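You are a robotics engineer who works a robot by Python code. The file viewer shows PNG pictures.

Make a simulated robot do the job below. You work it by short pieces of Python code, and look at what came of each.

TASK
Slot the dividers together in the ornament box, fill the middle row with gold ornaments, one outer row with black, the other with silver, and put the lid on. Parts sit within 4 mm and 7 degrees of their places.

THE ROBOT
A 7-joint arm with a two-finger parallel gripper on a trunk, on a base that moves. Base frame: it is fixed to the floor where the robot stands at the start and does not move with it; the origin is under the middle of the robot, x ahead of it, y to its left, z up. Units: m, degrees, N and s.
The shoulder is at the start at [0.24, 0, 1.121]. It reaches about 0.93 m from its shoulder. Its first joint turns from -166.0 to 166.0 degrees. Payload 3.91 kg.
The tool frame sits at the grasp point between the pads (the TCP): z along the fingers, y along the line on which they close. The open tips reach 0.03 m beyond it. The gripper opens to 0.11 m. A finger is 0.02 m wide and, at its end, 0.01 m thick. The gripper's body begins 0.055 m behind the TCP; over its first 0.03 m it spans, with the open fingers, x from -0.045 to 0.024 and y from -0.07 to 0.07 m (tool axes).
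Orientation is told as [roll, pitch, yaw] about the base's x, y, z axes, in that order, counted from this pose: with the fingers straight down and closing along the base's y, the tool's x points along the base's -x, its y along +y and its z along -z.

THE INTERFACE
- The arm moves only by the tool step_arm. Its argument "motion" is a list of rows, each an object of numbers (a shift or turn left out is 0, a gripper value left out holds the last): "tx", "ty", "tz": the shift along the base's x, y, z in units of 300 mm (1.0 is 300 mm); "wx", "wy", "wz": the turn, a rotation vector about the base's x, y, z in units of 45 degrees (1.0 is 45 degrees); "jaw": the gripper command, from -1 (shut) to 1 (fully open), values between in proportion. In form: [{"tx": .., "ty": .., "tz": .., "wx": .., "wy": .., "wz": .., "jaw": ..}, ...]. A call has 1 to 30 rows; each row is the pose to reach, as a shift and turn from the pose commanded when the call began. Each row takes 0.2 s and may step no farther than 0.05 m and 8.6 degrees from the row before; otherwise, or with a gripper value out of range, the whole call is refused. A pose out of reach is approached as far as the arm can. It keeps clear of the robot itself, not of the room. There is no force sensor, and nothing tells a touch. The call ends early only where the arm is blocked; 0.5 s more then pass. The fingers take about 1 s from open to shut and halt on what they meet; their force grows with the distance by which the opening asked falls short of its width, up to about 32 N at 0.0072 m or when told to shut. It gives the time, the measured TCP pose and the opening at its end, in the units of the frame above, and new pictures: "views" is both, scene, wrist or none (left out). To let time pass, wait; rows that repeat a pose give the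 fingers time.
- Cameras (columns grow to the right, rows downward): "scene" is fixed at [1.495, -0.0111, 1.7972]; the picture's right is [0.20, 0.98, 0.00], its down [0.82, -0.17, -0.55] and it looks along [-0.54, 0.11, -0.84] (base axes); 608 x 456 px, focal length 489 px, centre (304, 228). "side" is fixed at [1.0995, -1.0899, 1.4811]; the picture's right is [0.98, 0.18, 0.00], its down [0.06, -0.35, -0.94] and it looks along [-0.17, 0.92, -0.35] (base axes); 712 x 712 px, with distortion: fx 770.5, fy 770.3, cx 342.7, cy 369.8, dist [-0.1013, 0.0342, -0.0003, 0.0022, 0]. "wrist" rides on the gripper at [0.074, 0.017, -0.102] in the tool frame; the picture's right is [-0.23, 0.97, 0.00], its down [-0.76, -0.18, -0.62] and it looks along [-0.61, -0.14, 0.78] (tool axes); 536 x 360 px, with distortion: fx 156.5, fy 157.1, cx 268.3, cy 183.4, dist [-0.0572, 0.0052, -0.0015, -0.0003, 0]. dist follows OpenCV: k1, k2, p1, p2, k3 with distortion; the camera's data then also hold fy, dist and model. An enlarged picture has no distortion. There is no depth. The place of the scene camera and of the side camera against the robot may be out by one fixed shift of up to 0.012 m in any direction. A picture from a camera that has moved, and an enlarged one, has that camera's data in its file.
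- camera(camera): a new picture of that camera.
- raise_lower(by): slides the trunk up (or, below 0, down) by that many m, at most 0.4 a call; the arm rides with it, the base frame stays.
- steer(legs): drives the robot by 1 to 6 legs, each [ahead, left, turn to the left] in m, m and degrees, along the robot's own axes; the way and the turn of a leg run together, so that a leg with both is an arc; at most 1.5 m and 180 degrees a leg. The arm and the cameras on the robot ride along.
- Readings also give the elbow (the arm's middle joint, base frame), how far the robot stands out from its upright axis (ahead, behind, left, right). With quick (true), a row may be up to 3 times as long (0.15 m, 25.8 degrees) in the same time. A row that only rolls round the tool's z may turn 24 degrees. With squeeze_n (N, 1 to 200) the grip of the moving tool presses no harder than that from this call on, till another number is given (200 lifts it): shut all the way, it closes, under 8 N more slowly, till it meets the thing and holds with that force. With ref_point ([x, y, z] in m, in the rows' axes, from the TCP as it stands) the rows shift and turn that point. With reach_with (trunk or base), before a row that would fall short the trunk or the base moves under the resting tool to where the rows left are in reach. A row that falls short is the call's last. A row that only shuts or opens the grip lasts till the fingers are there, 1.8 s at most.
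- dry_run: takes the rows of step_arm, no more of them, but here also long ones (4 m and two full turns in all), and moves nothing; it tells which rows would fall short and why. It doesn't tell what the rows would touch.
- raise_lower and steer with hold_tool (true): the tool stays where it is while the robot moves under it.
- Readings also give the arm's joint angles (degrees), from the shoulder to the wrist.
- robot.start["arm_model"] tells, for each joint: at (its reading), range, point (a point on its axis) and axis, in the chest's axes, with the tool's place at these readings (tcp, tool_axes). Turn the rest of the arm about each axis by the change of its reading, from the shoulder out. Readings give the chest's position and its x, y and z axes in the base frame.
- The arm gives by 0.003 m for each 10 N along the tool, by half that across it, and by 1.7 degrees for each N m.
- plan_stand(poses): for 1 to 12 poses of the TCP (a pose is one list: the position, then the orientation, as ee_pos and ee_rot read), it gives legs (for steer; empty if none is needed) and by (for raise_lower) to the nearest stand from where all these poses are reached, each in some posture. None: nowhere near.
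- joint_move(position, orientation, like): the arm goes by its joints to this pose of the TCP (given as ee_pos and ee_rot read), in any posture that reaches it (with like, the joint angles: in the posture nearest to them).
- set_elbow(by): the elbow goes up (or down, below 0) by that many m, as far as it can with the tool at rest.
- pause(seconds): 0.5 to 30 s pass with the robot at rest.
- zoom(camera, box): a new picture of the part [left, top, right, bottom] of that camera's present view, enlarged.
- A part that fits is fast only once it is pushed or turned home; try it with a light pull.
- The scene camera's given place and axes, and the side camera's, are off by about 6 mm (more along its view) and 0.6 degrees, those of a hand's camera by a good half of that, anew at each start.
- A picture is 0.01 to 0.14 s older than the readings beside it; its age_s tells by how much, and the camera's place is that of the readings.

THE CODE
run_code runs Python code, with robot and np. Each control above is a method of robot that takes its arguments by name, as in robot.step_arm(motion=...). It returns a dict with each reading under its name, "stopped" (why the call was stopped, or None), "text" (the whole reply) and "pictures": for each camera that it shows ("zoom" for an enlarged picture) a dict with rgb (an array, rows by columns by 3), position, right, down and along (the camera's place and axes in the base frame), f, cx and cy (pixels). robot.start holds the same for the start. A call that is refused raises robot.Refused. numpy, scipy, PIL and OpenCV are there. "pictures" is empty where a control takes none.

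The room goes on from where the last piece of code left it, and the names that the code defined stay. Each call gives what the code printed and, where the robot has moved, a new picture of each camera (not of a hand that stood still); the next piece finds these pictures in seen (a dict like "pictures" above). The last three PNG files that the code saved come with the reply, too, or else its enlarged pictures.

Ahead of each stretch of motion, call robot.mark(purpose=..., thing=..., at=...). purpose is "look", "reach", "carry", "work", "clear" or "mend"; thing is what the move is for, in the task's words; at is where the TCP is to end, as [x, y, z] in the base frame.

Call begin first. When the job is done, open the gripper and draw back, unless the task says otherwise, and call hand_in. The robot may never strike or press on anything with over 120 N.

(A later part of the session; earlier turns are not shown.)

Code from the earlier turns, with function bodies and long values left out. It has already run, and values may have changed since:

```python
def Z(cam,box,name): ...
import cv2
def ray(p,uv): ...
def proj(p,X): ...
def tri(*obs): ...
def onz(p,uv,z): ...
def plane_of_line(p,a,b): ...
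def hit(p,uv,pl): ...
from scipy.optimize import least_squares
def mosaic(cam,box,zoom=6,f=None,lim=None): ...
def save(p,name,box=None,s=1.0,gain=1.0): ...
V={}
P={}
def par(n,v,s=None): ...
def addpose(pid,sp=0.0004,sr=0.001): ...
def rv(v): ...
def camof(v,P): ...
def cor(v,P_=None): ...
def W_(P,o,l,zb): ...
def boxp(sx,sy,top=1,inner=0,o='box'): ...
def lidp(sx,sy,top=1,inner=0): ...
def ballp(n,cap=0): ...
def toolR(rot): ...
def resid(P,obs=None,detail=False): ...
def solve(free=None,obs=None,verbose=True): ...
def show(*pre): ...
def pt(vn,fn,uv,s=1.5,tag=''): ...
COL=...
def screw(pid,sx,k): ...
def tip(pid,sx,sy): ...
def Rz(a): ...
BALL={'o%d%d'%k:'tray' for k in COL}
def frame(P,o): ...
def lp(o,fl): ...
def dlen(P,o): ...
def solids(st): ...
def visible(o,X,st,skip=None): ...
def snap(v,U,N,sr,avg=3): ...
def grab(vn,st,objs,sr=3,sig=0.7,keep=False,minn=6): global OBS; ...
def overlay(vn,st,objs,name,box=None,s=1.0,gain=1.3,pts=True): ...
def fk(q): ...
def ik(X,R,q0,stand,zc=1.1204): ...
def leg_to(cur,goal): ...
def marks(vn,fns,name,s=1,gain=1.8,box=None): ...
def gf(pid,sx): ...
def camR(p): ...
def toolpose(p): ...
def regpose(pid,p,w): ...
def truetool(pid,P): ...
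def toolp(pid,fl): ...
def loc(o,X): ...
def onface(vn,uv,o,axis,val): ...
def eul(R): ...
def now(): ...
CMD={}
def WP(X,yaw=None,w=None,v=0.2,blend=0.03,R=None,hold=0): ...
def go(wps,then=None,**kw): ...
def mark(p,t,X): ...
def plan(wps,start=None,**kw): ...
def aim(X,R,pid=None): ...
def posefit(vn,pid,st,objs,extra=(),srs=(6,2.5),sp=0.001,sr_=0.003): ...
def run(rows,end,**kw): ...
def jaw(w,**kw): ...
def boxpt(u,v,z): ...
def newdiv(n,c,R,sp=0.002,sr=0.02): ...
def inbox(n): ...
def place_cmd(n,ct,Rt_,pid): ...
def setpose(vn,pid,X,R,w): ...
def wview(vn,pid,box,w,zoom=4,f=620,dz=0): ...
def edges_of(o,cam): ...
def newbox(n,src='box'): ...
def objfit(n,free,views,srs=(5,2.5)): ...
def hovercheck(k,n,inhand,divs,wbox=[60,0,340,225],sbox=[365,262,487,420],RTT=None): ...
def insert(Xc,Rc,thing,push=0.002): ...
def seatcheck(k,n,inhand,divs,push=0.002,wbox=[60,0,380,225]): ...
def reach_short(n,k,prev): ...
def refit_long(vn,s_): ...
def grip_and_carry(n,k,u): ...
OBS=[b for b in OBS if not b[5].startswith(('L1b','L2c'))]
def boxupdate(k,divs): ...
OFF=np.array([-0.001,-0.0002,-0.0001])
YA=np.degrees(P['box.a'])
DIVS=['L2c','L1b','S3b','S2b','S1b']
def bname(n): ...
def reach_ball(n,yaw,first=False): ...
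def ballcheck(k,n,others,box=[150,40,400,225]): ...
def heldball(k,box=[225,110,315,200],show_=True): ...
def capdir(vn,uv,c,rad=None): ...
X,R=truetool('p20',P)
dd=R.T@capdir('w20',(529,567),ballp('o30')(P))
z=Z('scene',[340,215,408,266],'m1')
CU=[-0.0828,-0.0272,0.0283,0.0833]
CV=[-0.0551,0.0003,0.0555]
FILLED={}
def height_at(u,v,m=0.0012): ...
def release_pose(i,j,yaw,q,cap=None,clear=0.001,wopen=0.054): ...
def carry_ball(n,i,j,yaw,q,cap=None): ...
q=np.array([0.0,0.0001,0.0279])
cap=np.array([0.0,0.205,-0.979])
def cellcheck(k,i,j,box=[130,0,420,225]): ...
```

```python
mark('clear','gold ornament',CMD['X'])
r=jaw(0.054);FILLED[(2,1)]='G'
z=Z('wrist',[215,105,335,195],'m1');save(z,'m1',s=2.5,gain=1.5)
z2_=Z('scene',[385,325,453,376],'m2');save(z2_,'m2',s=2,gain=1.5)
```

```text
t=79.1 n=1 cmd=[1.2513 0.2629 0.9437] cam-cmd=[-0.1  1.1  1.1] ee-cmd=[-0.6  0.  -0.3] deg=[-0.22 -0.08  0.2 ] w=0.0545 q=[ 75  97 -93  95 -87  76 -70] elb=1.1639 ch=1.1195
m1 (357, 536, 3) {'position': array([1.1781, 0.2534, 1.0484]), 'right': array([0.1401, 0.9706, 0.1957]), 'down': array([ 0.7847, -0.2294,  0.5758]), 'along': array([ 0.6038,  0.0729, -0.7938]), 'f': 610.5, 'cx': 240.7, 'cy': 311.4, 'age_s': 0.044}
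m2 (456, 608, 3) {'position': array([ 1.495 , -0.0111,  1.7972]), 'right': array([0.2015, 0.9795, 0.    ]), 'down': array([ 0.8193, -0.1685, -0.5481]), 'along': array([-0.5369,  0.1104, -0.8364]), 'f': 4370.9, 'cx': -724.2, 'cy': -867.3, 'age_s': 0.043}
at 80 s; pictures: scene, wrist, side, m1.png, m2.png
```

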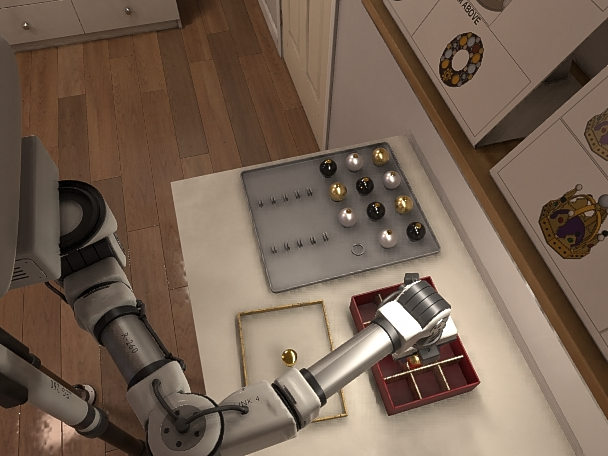

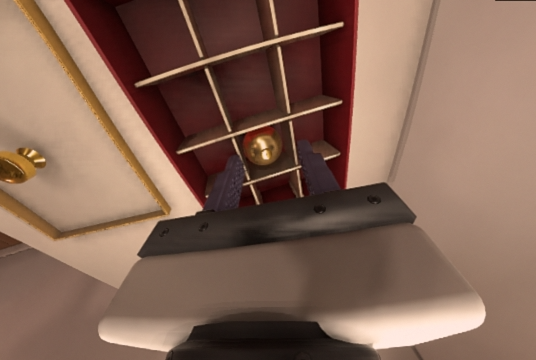

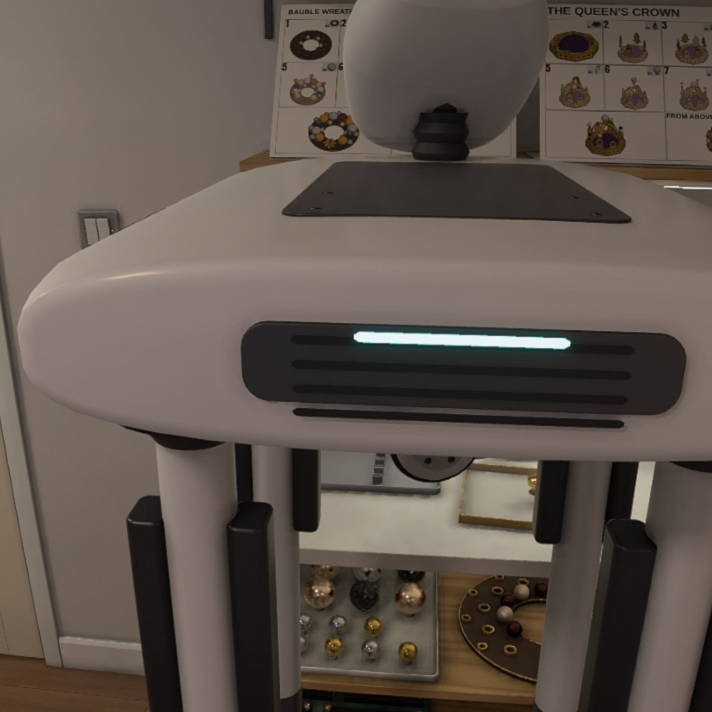

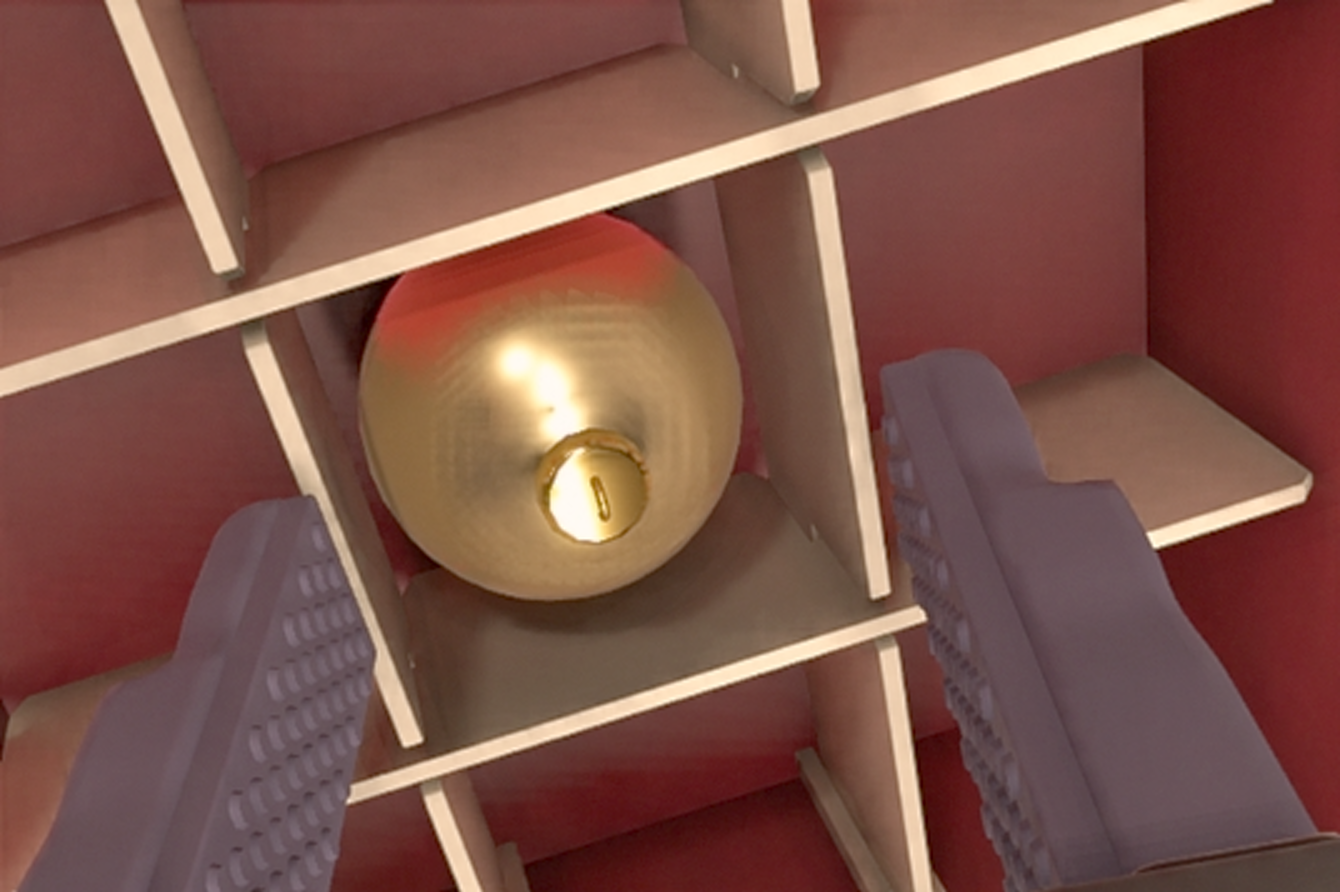

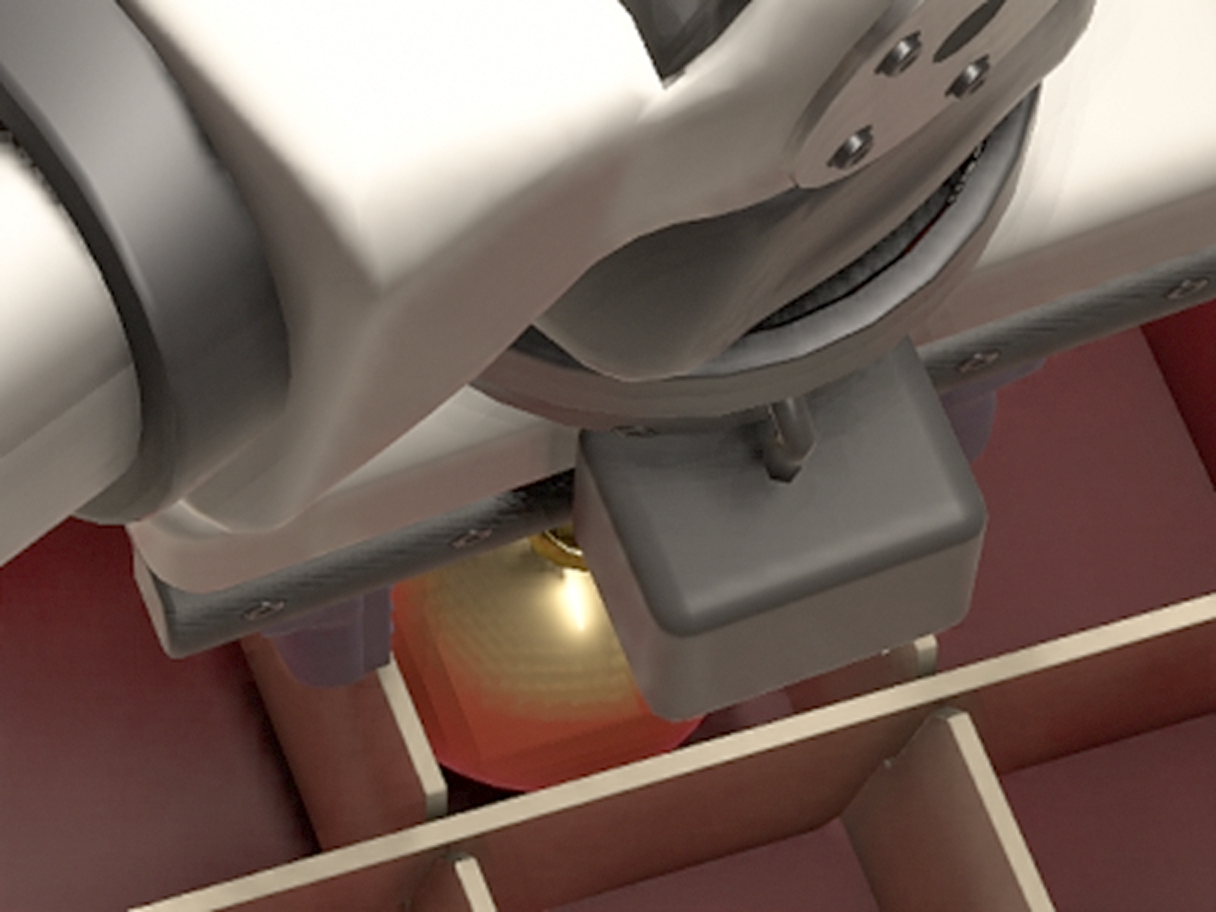

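```python
def cellball(i,j):
    n=f'oc{i}{j}';c=boxpt(CU[i],CV[j],0);par(n+'.x',c[0],0.005);par(n+'.y',c[1],0.005);return n
def settled(k,i,j,pid=None,name='m1'):
    n=cellball(i,j);vn=f'c{k}';z=robot.zoom(camera='wrist',box=[215,95,335,185])['pictures']['zoom'];z['cam']='wrist';V[vn]=z
    if pid: X,R=truetool(pid,P)
    else: X,R=CMD['X']+OFF,CMD['R']
    setpose(vn,f'r{k}',X,R,0.054)
    st=dict(rims=['box'],divs=DIVS,balls=[n],pose=f'r{k}',wrist=1)
    objfit(n,[n+'.x',n+'.y'],[(vn,st)],srs=(14,7,3));print('off centre mm',((loc('box',ballp(n)(P))-[CU[i],CV[j],0])*1e3)[:2].round(1))
    overlay(vn,st,[n]+DIVS,name,s=2);return n
n=settled(21,2,1,'p21')
print(np.degrees(np.arcsin(Rz(P['box.a']).T@capdir('c21',(596/2.5,(494/2.5)+ (V['c21']['cy']-311.4)),ballp(n)(P))))[:2])
```

```text
oc21 edges 1 rms 0.22
off centre mm [ 0.2 -1.9]
[-1.0785  2.914 ]
at 80 s; pictures: m1.png
```

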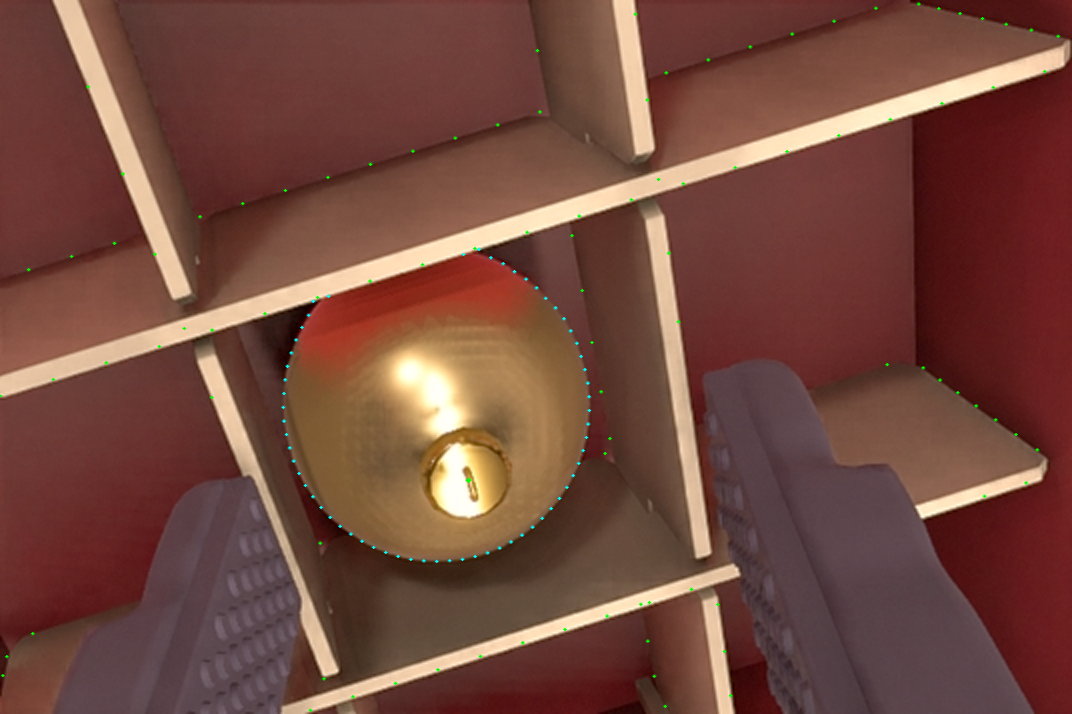

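```python
OFF=np.array([-0.0008,-0.0005,-0.0001])
r=reach_ball('o22',YA)
q=ballcheck(22,'o22',list(BALL),box=[130,0,340,200])
```

```text
t=83.0 n=14 cmd=[0.9006 0.3531 0.9134] cam-cmd=[-0.5  1.6  1.2] ee-cmd=[-1.4  1.4 -0.2] deg=[-0.32 -0.3  -0.12] w=0.0545 q=[ 23  95 -98  64 -82  86 -50] elb=1.1442 ch=1.1191
wrist 6 tiles (884, 976, 3) f 620
p22 fit n 285 rms 0.34 X [0.8993 0.3539 0.9139] rot [-0.2  -0.29  4.87] err vs cmd [-1.3  0.9  0.5] [-0.17 -0.31 -0.09]
p22.t0=-1.02±0.32  p22.r0=-0.17±0.11  p22.t1=1.78±0.27  p22.r1=-0.31±0.12  p22.t2=0.20±0.23  p22.r2=-0.09±0.06
ball in tool [-0.2312 -1.3066 28.6415]
at 83 s; pictures: scene, wrist, side, m1.png
```

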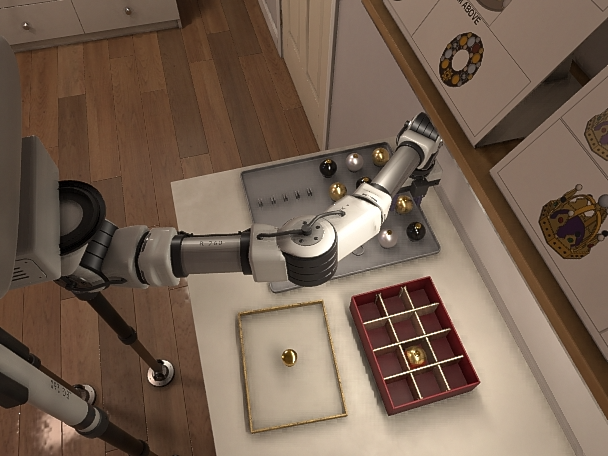

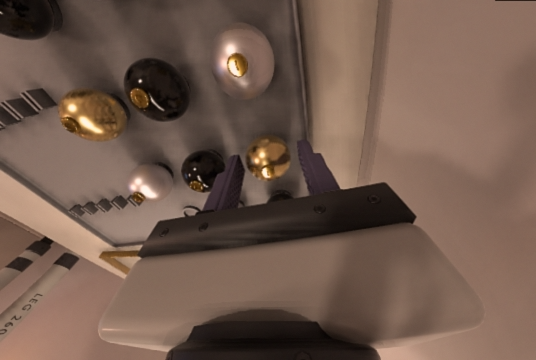

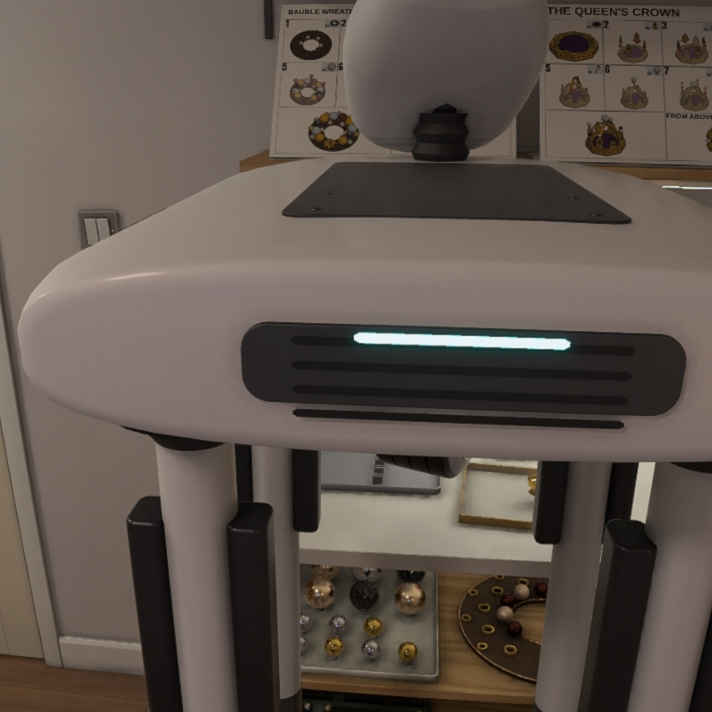

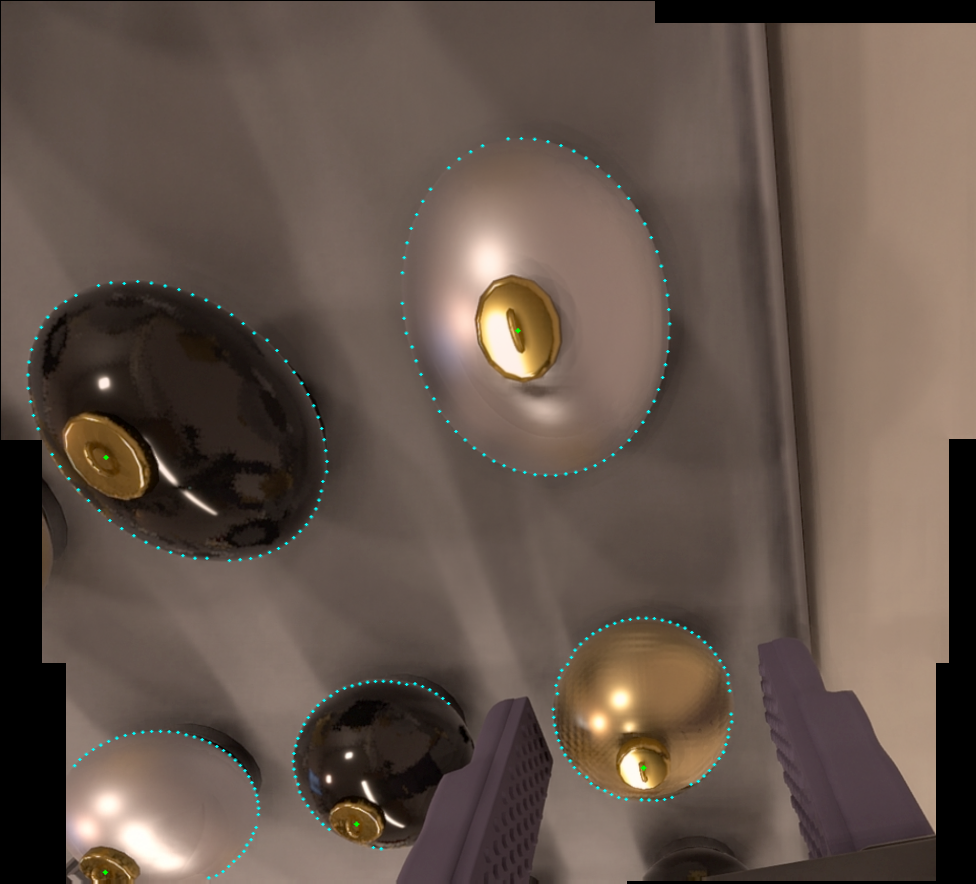

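```python
def grip_ball(q,sq=6):
    d=CMD['R']@(q-[0,0,0.0278])
    if np.abs(d).max()<0.0005: return jaw(0,squeeze_n=sq)
    row=dict(tx=d[0]/.3,ty=d[1]/.3,tz=d[2]/.3,jaw=CMD['w']/0.055-1)
    return run([row,dict(row,jaw=-1)],dict(X=CMD['X']+d,R=CMD['R'],w=0),squeeze_n=sq)
r=grip_ball(q)
def heldshow(k):
    q=heldball(k,show_=False);X,R=truetool(f'q{k}',P);z=V[f'h{k}'];im=cv2.resize((255*(z['rgb']/255.)**(1/1.4)).astype(np.uint8),None,fx=2,fy=2,interpolation=cv2.INTER_CUBIC)
    for a in(0,7):
        th=np.linspace(0,2*np.pi,24);s=np.sin(np.radians(a));D_=np.c_[s*np.cos(th),s*np.sin(th),np.full(24,-np.cos(np.radians(a)))]
        for u in proj(cor(z),X+(q+D_*0.0244)@R.T): cv2.circle(im,(int(u[0]*2),int(u[1]*2)),2 if a==0 else 1,(0,255,0),-1)
    save(im,'m3');return q
q=heldshow(22)
```

```text
t=85.3 n=2 cmd=[0.901  0.3518 0.9125] cam-cmd=[-2.1  2.5  1. ] ee-cmd=[-2.8  0.7 -0.6] deg=[-0.26 -0.39 -0.14] w=0.0438 q=[ 23  95 -98  64 -82  85 -50] elb=1.1444 ch=1.1191
held ball in tool [ 0.   0.  26.5] n 70 med 0.26
at 85 s; pictures: scene, wrist, side, m3.png
```

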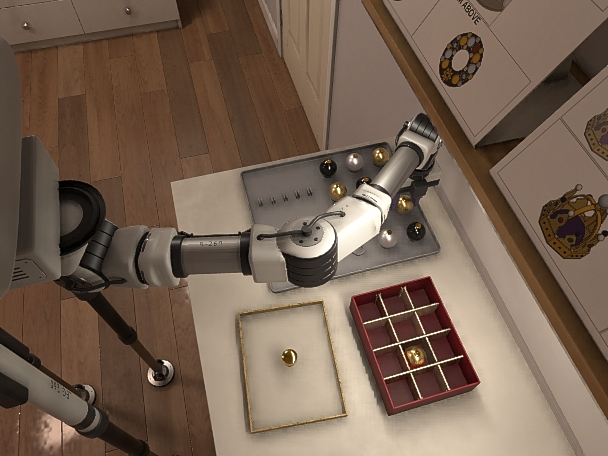

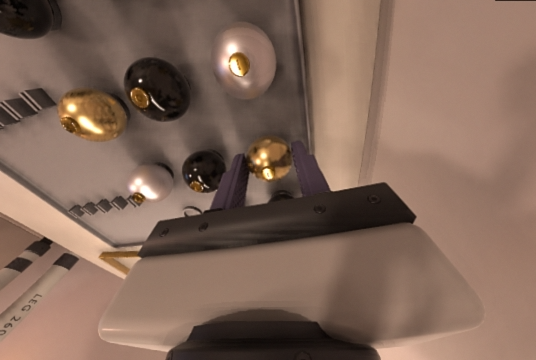

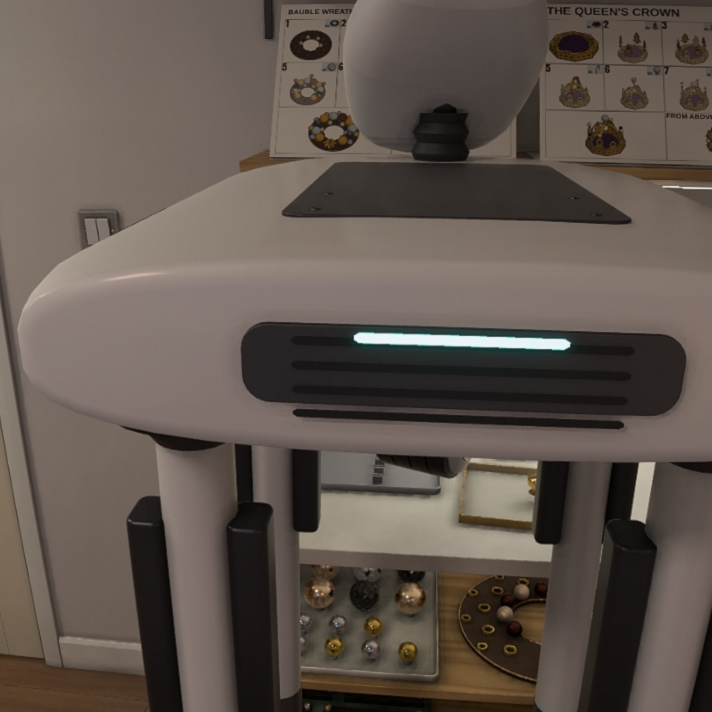

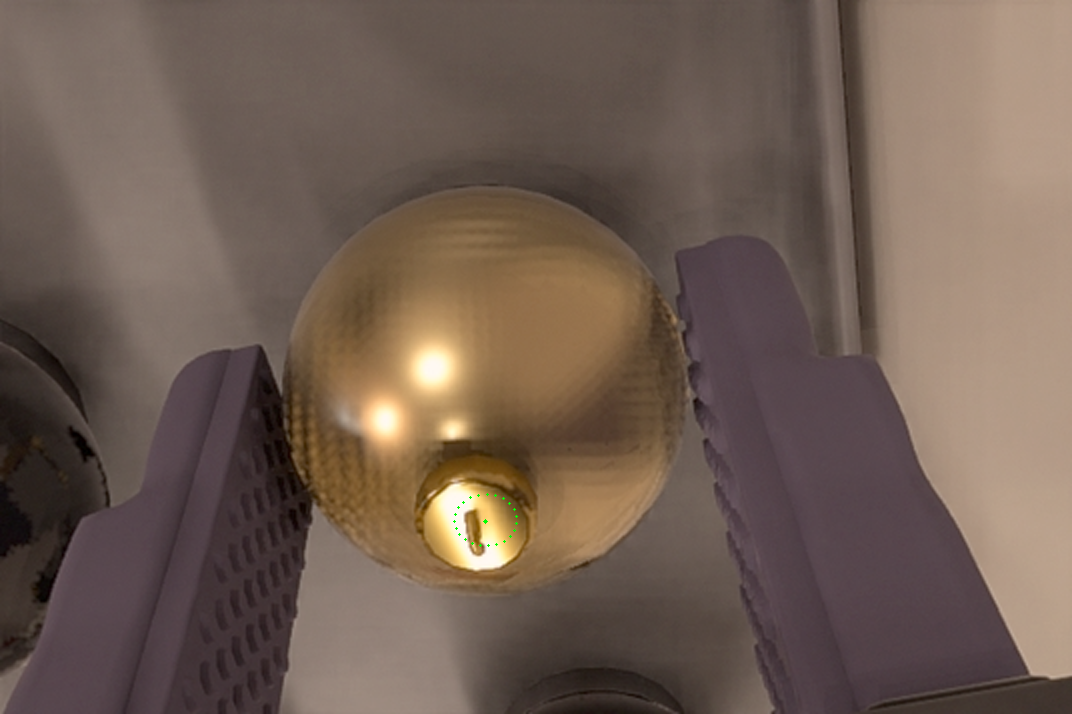

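```python
CAMT=np.array([0.074,0.017,-0.102])
def fixq(q,z=0.0277): return CAMT+(q-CAMT)*(z-CAMT[2])/(q[2]-CAMT[2])
def capin(k,uv2,q):
    X,R=truetool(f'q{k}',P);d=R.T@capdir(f'h{k}',np.array(uv2)/2,X+R@q,0.0244);print('cap tilt',np.degrees(np.arcsin(d[:2])).round(1));return d
cap=capin(22,(475,524),q);q=fixq(q);print(q)
r=carry_ball('o22',3,1,YA,q,cap)
def cellcheck(k,i,j,box=[150,20,400,215]):
    wview(f'w{k}',f'p{k}',box,0.043)
    st=dict(rims=['box','lid'],divs=DIVS,balls=[f'oc{a}{b}' for a,b in FILLED],pose=f'p{k}',wrist=1)
    posefit(f'w{k}',f'p{k}',st,['box','lid']+DIVS,srs=(8,4,2.5));overlay(f'w{k}',st,['box']+DIVS,'m1',s=0.8)
    qq=fixq(heldball(k,show_=False));X,R=truetool(f'p{k}',P);e=loc('box',X+R@qq)-[CU[i],CV[j],0];print('ball - cell centre',(e*1e3).round(1));return e
e=cellcheck(23,3,1)
```

```text
cap tilt [-0.1 -2.5]
[-0.0007 -0.0001  0.0277]
fall mm 26.8 rot [-2.5 -0.1  5. ]
t=89.1 n=17 cmd=[1.3046 0.275  0.9394] cam-cmd=[-2.1 -0.2  0.8] ee-cmd=[-2.2 -1.6 -0.1] deg=[ 0.   -0.27  0.17] w=0.0438 q=[ 67  97 -96  75 -82  89 -82] elb=1.1582 ch=1.1192
wrist 9 tiles (846, 1132, 3) f 620
p23 fit n 40 rms 0.83 X [1.3024 0.2743 0.9388] rot [-2.55 -0.26  5.06] err vs cmd [-2.2 -0.7 -0.6] [-0.01 -0.19  0.1 ]
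p23.t0=-1.74±0.20  p23.r0=-0.01±0.06  p23.t1=-0.36±0.19  p23.r1=-0.19±0.07  p23.t2=-0.71±0.09  p23.r2=0.10±0.03
held ball in tool [ 0.4  0.1 25.2] n 72 med 0.25
ball - cell centre [-1.  -0.2 51.8]
at 89 s; pictures: scene, wrist, side, m1.png
```

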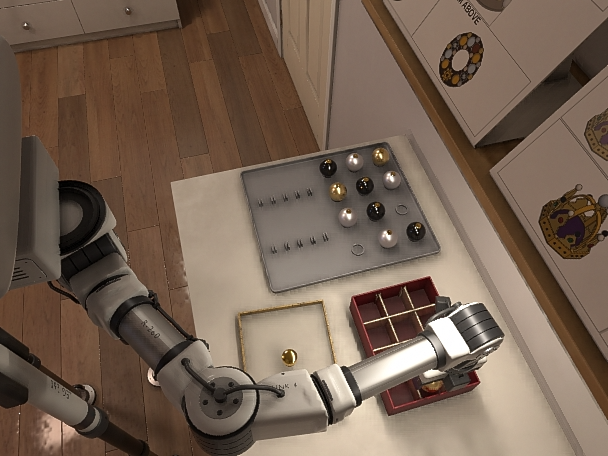

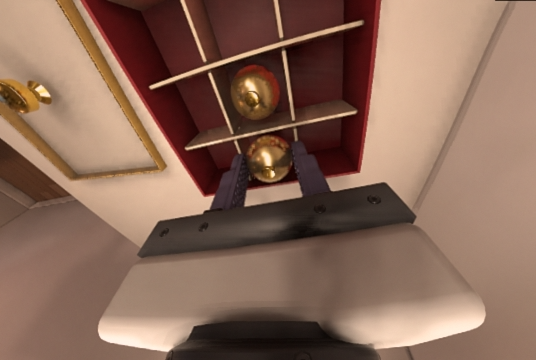

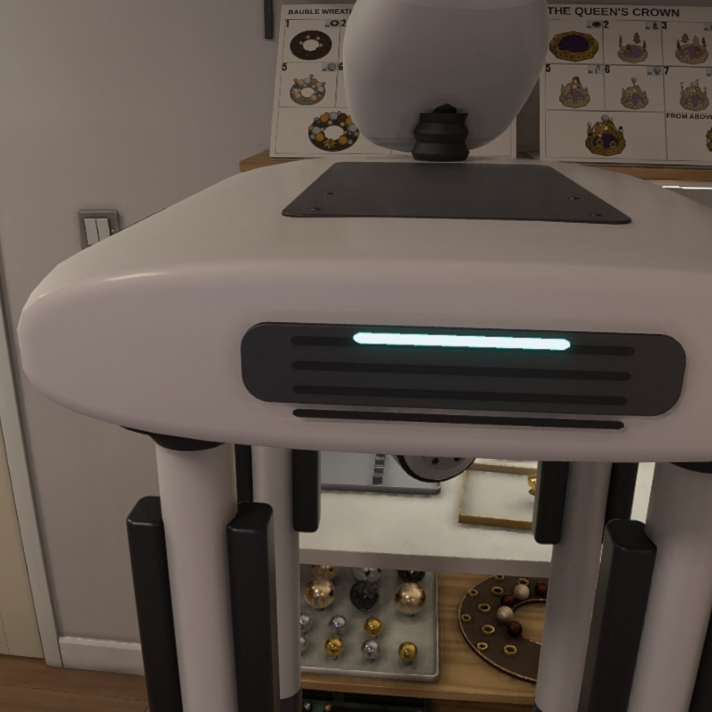

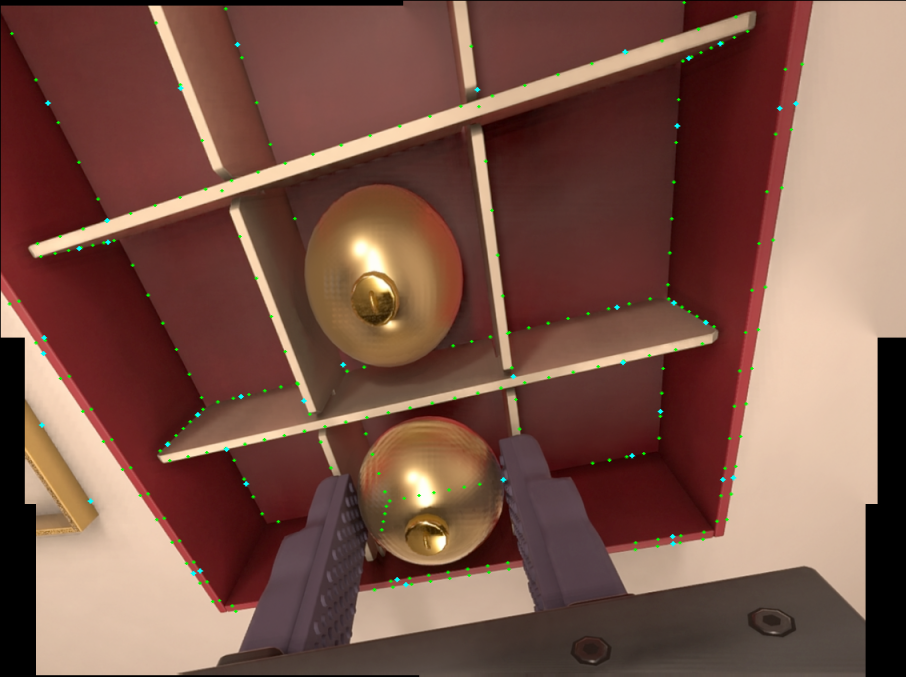

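```python
mark('clear','gold ornament',CMD['X'])
r=jaw(0.054);FILLED[(3,1)]='G'
def survey(k,cells,pid=None,box=[190,40,350,200],name='m1',s=1.2):
    vn=f'c{k}';V[vn]=mosaic('wrist',box,zoom=4,f=620)
    X,R=truetool(pid,P) if pid else (CMD['X']+OFF,CMD['R'])
    setpose(vn,f'r{k}',X,R,0.054);ns=[cellball(*c) for c in cells]
    st=dict(rims=['box'],divs=DIVS,balls=ns,pose=f'r{k}',wrist=1)
    for n,c in zip(ns,cells):
        OBS[:]=[b for b in OBS if not b[5].startswith(n)]
        try: objfit(n,[n+'.x',n+'.y'],[(vn,st)],srs=(16,8,3));print(n,'off centre mm',((loc('box',ballp(n)(P))-[CU[c[0]],CV[c[1]],0])*1e3)[:2].round(1))
        except Exception as ex: print(n,'no fit')
    overlay(vn,st,ns,name,s=s)
survey(23,[(2,1),(3,1)],'p23',s=1.6)
```

```text
t=89.9 n=1 cmd=[1.3046 0.275  0.9394] cam-cmd=[-1.9 -0.3  1. ] ee-cmd=[-2.1 -0.2  0. ] deg=[ 0.04 -0.25  0.15] w=0.0539 q=[ 67  97 -95  75 -82  89 -82] elb=1.1582 ch=1.1191
wrist 4 tiles (671, 694, 3) f 620
oc21 edges 1 rms 0.13
oc21 off centre mm [ 0.4 -1.3]
oc31 edges 1 rms 0.83
oc31 off centre mm [-1.8  1.3]
at 91 s; pictures: scene, wrist, side, m1.png
```

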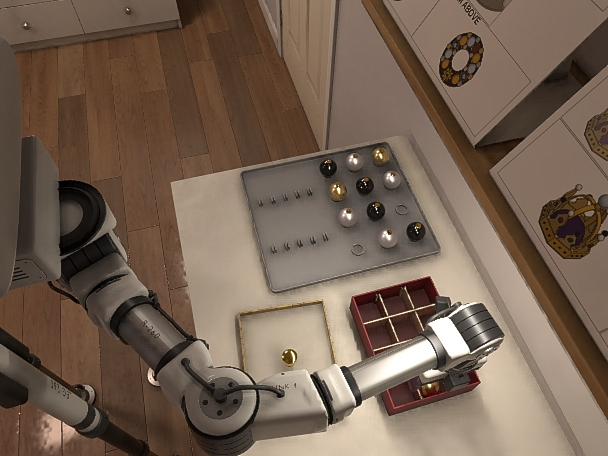

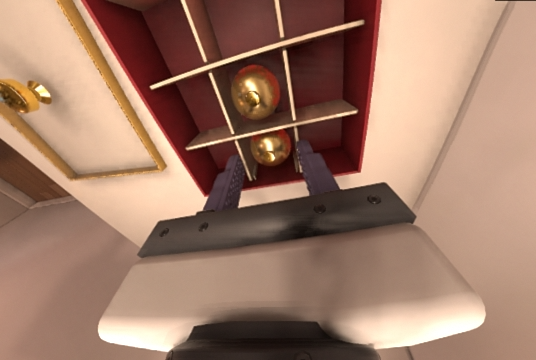

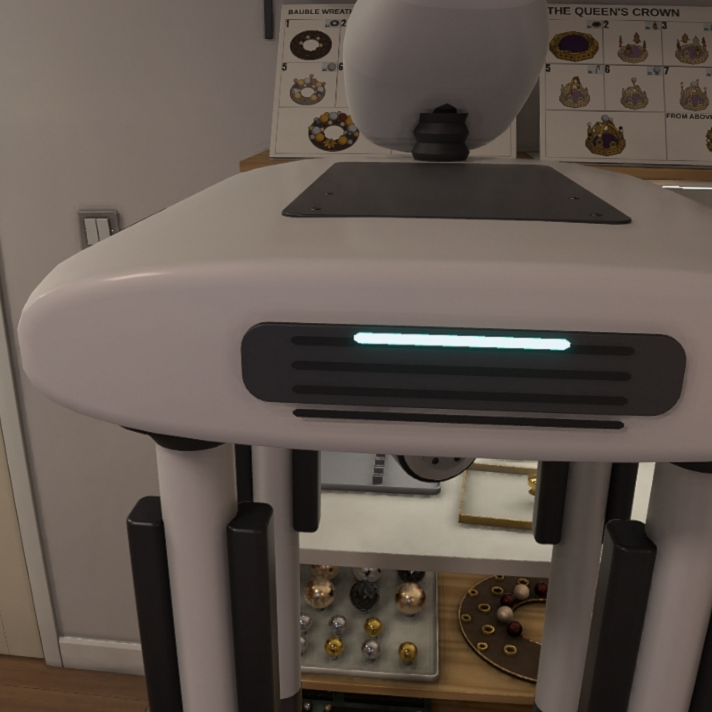

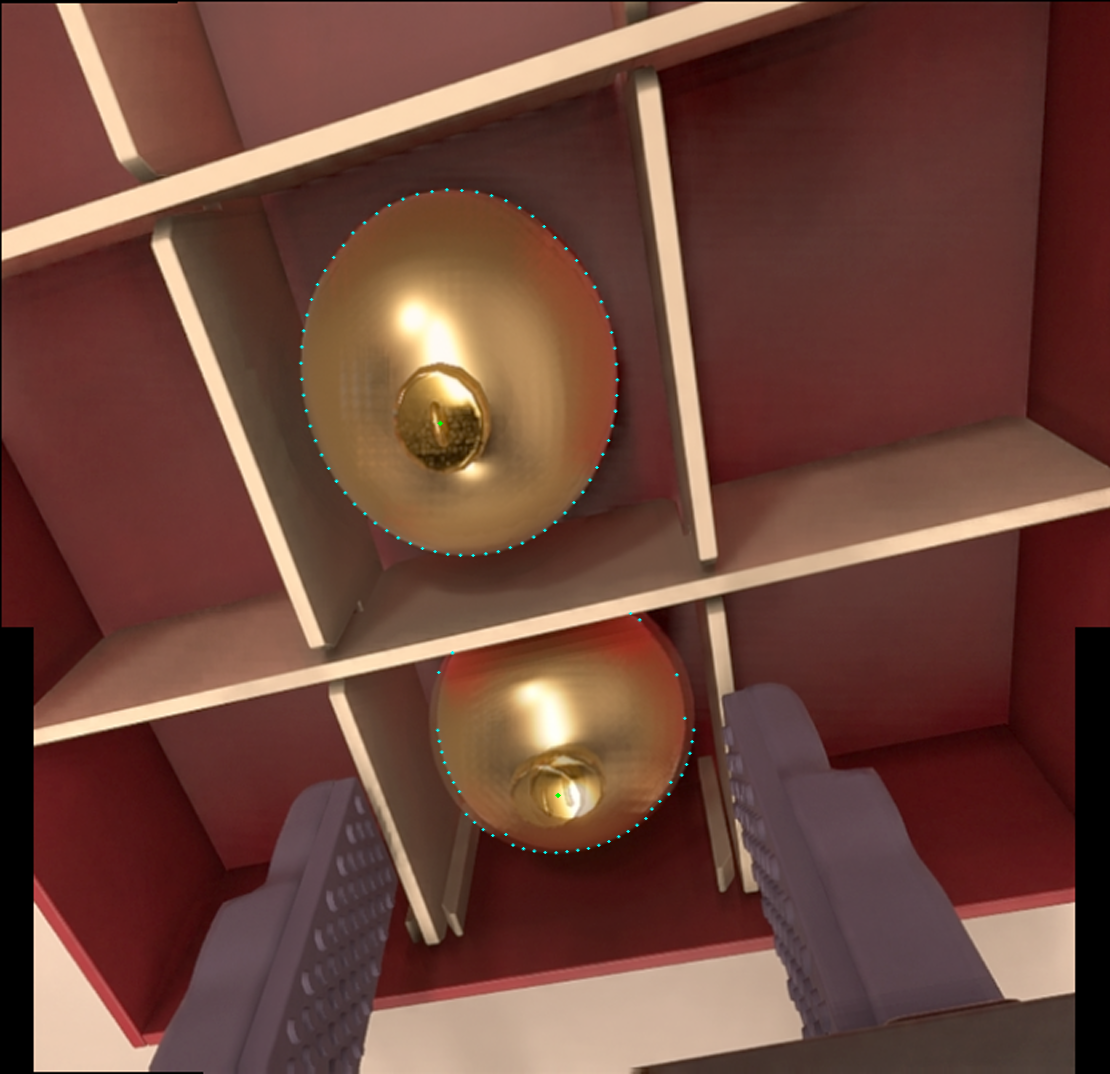

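```python
OFF=np.array([-0.0011,-0.0003,-0.0001])
def fetch(n,yaw,k,box=[150,20,400,200]):
    reach_ball(n,yaw)
    wview(f'w{k}',f'p{k}',box,CMD['w'])
    st=dict(rims=['box'],divs=[],balls=list(BALL),pose=f'p{k}',wrist=1)
    posefit(f'w{k}',f'p{k}',st,list(BALL),srs=(10,4,2.5))
    X,R=truetool(f'p{k}',P);q=R.T@(ballp(n)(P)-X);print('ball in tool',(q*1e3).round(1))
    assert np.abs(q-[0,0,0.028]).max()<0.003
    r=grip_ball(q);assert 0.040<r['gripper_width']<0.0455
    return heldshow(k)
def scenesurvey(k,name='m2'):
    vn=f'sc{k}';V[vn]=mosaic('scene',[342,270,487,420],f=2900);ns=[cellball(*c) for c in FILLED]
    st=dict(rims=['box'],divs=DIVS,balls=ns)
    objfit(f'b{k}',newbox(f'b{k}'),[(vn,st)],srs=(3,2.5));show(f'b{k}.')
    out=[]
    for n,c in zip(ns,FILLED):
        OBS[:]=[b for b in OBS if not b[5].startswith(n)]
        try:
            for sr in(10,5,2.5): grab(vn,st,[n],sr);solve([n+'.x',n+'.y'],[b for b in OBS if b[5].startswith(n)] or 1/0,verbose=False)
            out.append(f"{c}{FILLED[c]}:{((loc('box',ballp(n)(P))-[CU[c[0]],CV[c[1]],0])*1e3)[:2].round(1)}")
        except Exception as ex: out.append(f'{c}: no fit')
    print('  '.join(out));overlay(vn,st,ns,name,s=1.2)
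q=fetch('o10',YA,24);scenesurvey(24)
```

```text
t=94.5 n=16 cmd=[0.8366 0.2113 0.9134] cam-cmd=[-0.7 -0.5  0.7] ee-cmd=[-1.6  0.6  0.8] deg=[-0.12 -0.05 -0.04] w=0.0539 q=[ 29  99 -98  96 -82  81 -24] elb=1.1709 ch=1.1191
wrist 9 tiles (784, 1132, 3) f 620
p24 fit n 265 rms 0.35 X [0.8363 0.2118 0.9141] rot [-0.14 -0.18  4.96] err vs cmd [-0.3  0.5  0.8] [-0.12 -0.19  0.01]
p24.t0=0.41±0.32  p24.r0=-0.12±0.11  p24.t1=1.02±0.28  p24.r1=-0.19±0.13  p24.t2=0.60±0.19  p24.r2=0.01±0.05
ball in tool [ 0.9 -0.7 28.9]
t=96.8 n=2 cmd=[0.8358 0.2105 0.9123] cam-cmd=[-0.8  2.4 -0.9] ee-cmd=[-0.3  0.8  0.5] deg=[-0.09 -0.05  0.03] w=0.0439 q=[ 29  99 -98  96 -82  81 -24] elb=1.1707 ch=1.1191
held ball in tool [ 0.9  0.2 25.9] n 68 med 0.18
scene 6 tiles (889, 862, 3) f 2900
b24 edges 12 rms 0.5
b24.x=1221.75±0.07  b24.y=266.14±0.08  b24.a=5.07±0.04
(2, 1)G:[ 1.  -1.6]  (3, 1)G:[-1.3  0.8]
at 97 s; pictures: scene, wrist, side, m3.png, m2.png
```

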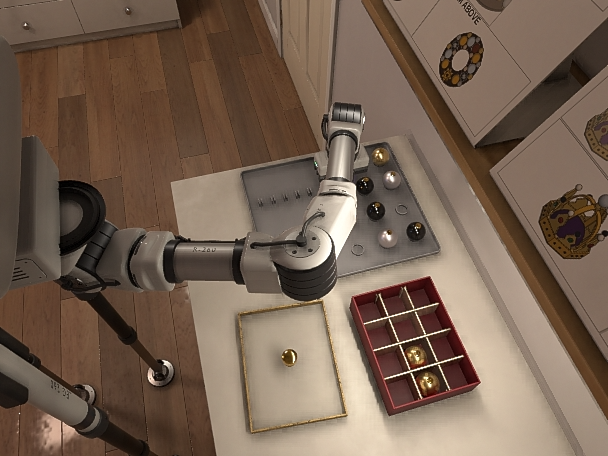

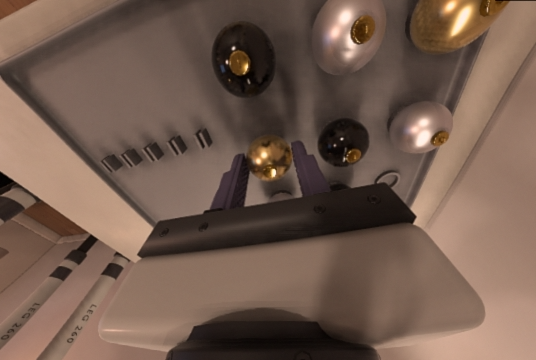

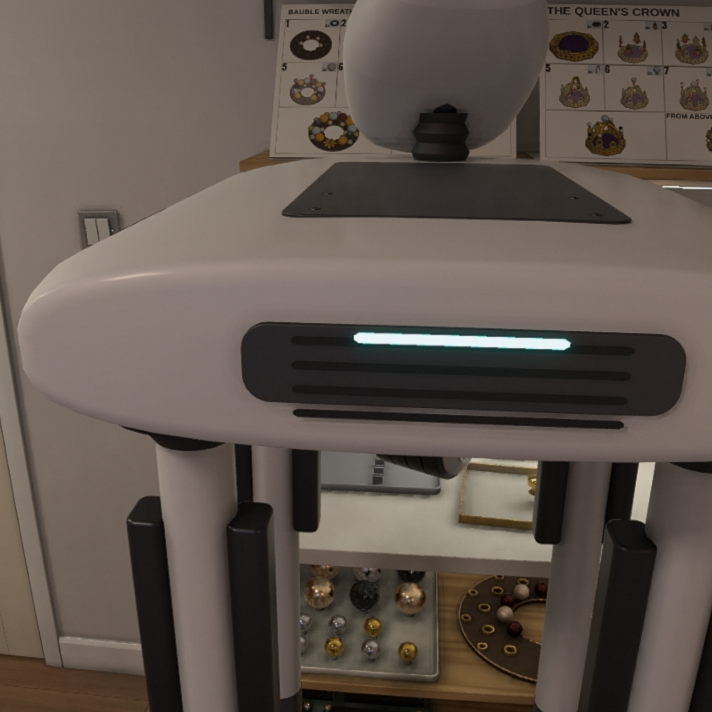

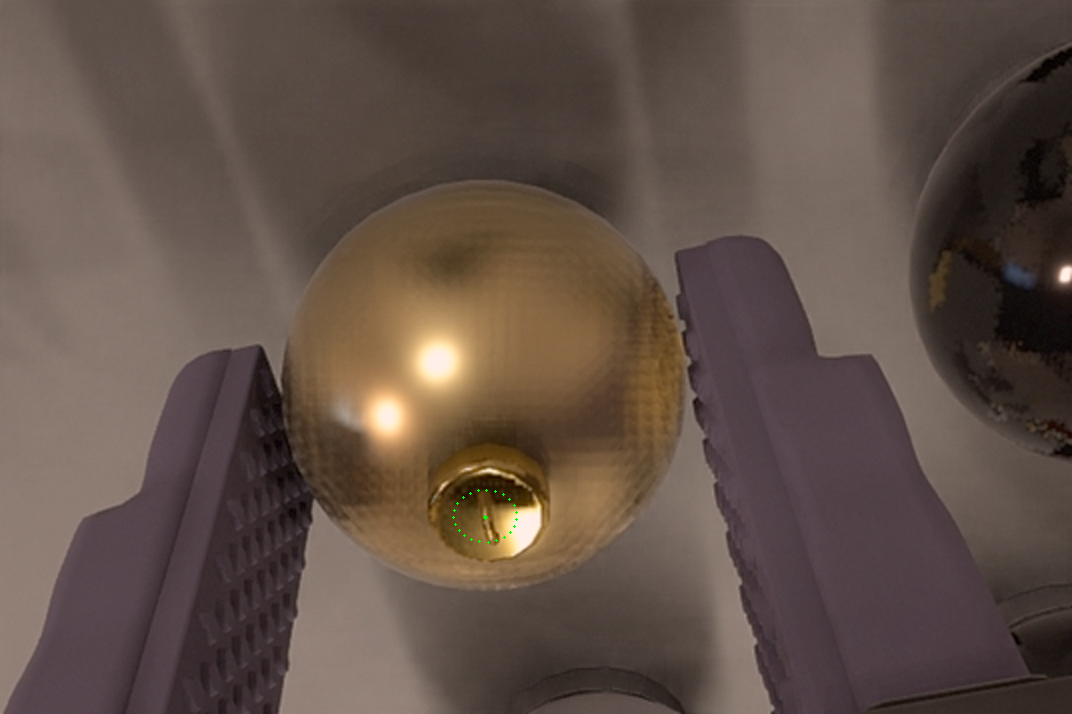

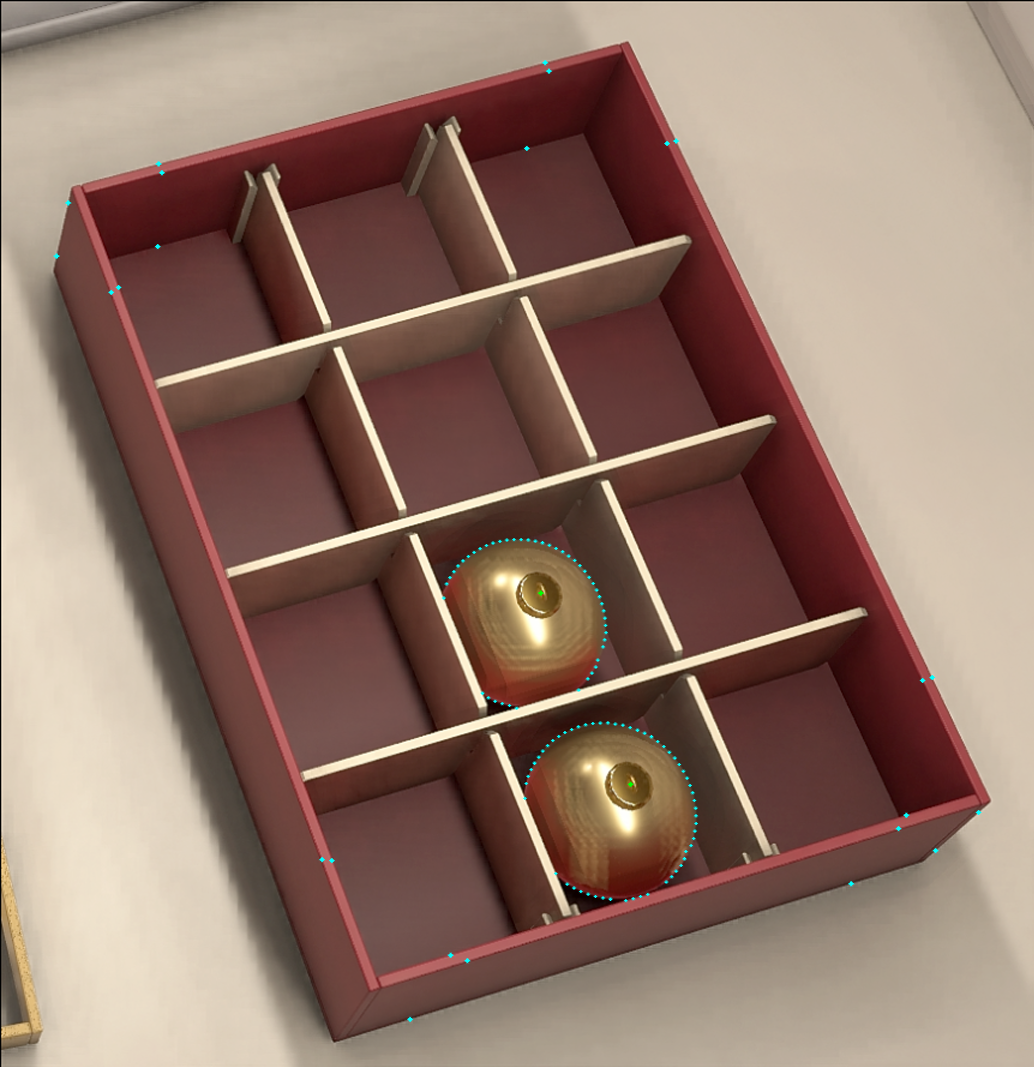

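```python
def setbox(src):
    for a in 'xya': P['box.'+a]=P[f'{src}.{a}']
    newdiv('L1b',boxpt(0.0006,-0.0274,P['zt']+P['bf']),Rz(P['box.a']));newdiv('L2c',boxpt(0.0004,0.028,P['zt']+P['bf']),Rz(P['box.a']))
    for n,u in(('S1b',-0.0549),('S3b',0.0006),('S2b',0.0561)): newdiv(n,boxpt(u,0,P['zt']+P['bf']),Rz(P['box.a']-np.pi/2))
setbox('b24');YA=np.degrees(P['box.a'])
release_pose.__defaults__=(None,0.0019,0.054)
def place(n,i,j,yaw,q,k,cap=None):
    carry_ball(n,i,j,yaw,fixq(q),cap)
    e=cellcheck(k,i,j)
    assert np.hypot(*e[:2])<0.004
    mark('clear',bname(n),CMD['X'])
    if np.hypot(*e[:2])>0.0018:
        d=-Rz(P['box.a'])@(e*[1,1,0]);go([WP(CMD['X']+d,v=0.01)])
    jaw(0.054);FILLED[(i,j)]=COL[int(n[1]),int(n[2])]
place('o10',1,1,YA,q,25)
q=fetch('o02',YA,26,box=[130,20,340,210]);scenesurvey(26)
```

```text
fall mm 26.3 rot [0.  0.  5.1]
t=100.4 n=16 cmd=[1.1956 0.2644 0.939 ] cam-cmd=[1.4 1.2 0.1] ee-cmd=[-0.8 -0.8  0.7] deg=[-0.05 -0.01 -0.03] w=0.0439 q=[ 65  98 -95  90 -82  85 -66] elb=1.1668 ch=1.1191
wrist 9 tiles (846, 1132, 3) f 620
p25 fit n 46 rms 0.99 X [1.1952 0.2646 0.9385] rot [-0.2   0.05  4.95] err vs cmd [-0.4  0.2 -0.5] [-0.2   0.04 -0.12]
p25.t0=0.77±0.18  p25.r0=-0.20±0.05  p25.t1=1.01±0.17  p25.r1=0.04±0.07  p25.t2=-0.37±0.10  p25.r2=-0.12±0.03
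held ball in tool [ 1.   0.2 25.6] n 70 med 0.17
ball - cell centre [ 0.8  0.3 51.4]
t=101.2 n=1 cmd=[1.1956 0.2644 0.939 ] cam-cmd=[-1.   1.6  0.5] ee-cmd=[-2.4  0.   0.4] deg=[ 0.04  0.1  -0.09] w=0.0535 q=[ 65  98 -95  90 -82  85 -66] elb=1.1681 ch=1.1191
t=104.9 n=16 cmd=[0.7495 0.3404 0.9134] cam-cmd=[-1.6 -0.6  1.8] ee-cmd=[-3.1 -2.2  0.8] deg=[-0.15 -0.01 -0.09] w=0.0535 q=[  3  94 -99  48 -81  86 -45] elb=1.135 ch=1.1191
wrist 6 tiles (827, 948, 3) f 620
p26 fit n 156 rms 0.38 X [0.7482 0.3395 0.9143] rot [-0.03 -0.03  4.87] err vs cmd [-1.2 -1.   0.9] [-0.03 -0.03 -0.21]
p26.t0=-0.14±0.40  p26.r0=-0.03±0.12  p26.t1=-0.32±0.36  p26.r1=-0.03±0.16  p26.t2=0.98±0.36  p26.r2=-0.21±0.09
ball in tool [-0.2  0.7 29. ]
t=106.1 n=2 cmd=[0.7496 0.3411 0.9121] cam-cmd=[-1.9  0.7 -0.1] ee-cmd=[-2.1 -0.9 -0.7] deg=[-0.07  0.09 -0.03] w=0.044 q=[  3  94 -99  48 -81  86 -45] elb=1.1371 ch=1.1191
held ball in tool [ 0.3  0.  26.8] n 69 med 0.17
scene 6 tiles (889, 862, 3) f 2900
b26 edges 14 rms 0.5
b26.x=1221.76±0.07  b26.y=266.14±0.07  b26.a=5.07±0.04
(2, 1)G:[ 0.9 -2.1]  (3, 1)G:[-1.4  0.2]  (1, 1)G:[ 0.1 -0.7]
at 106 s; pictures: scene, wrist, side, m1.png, m3.png, m2.png
```

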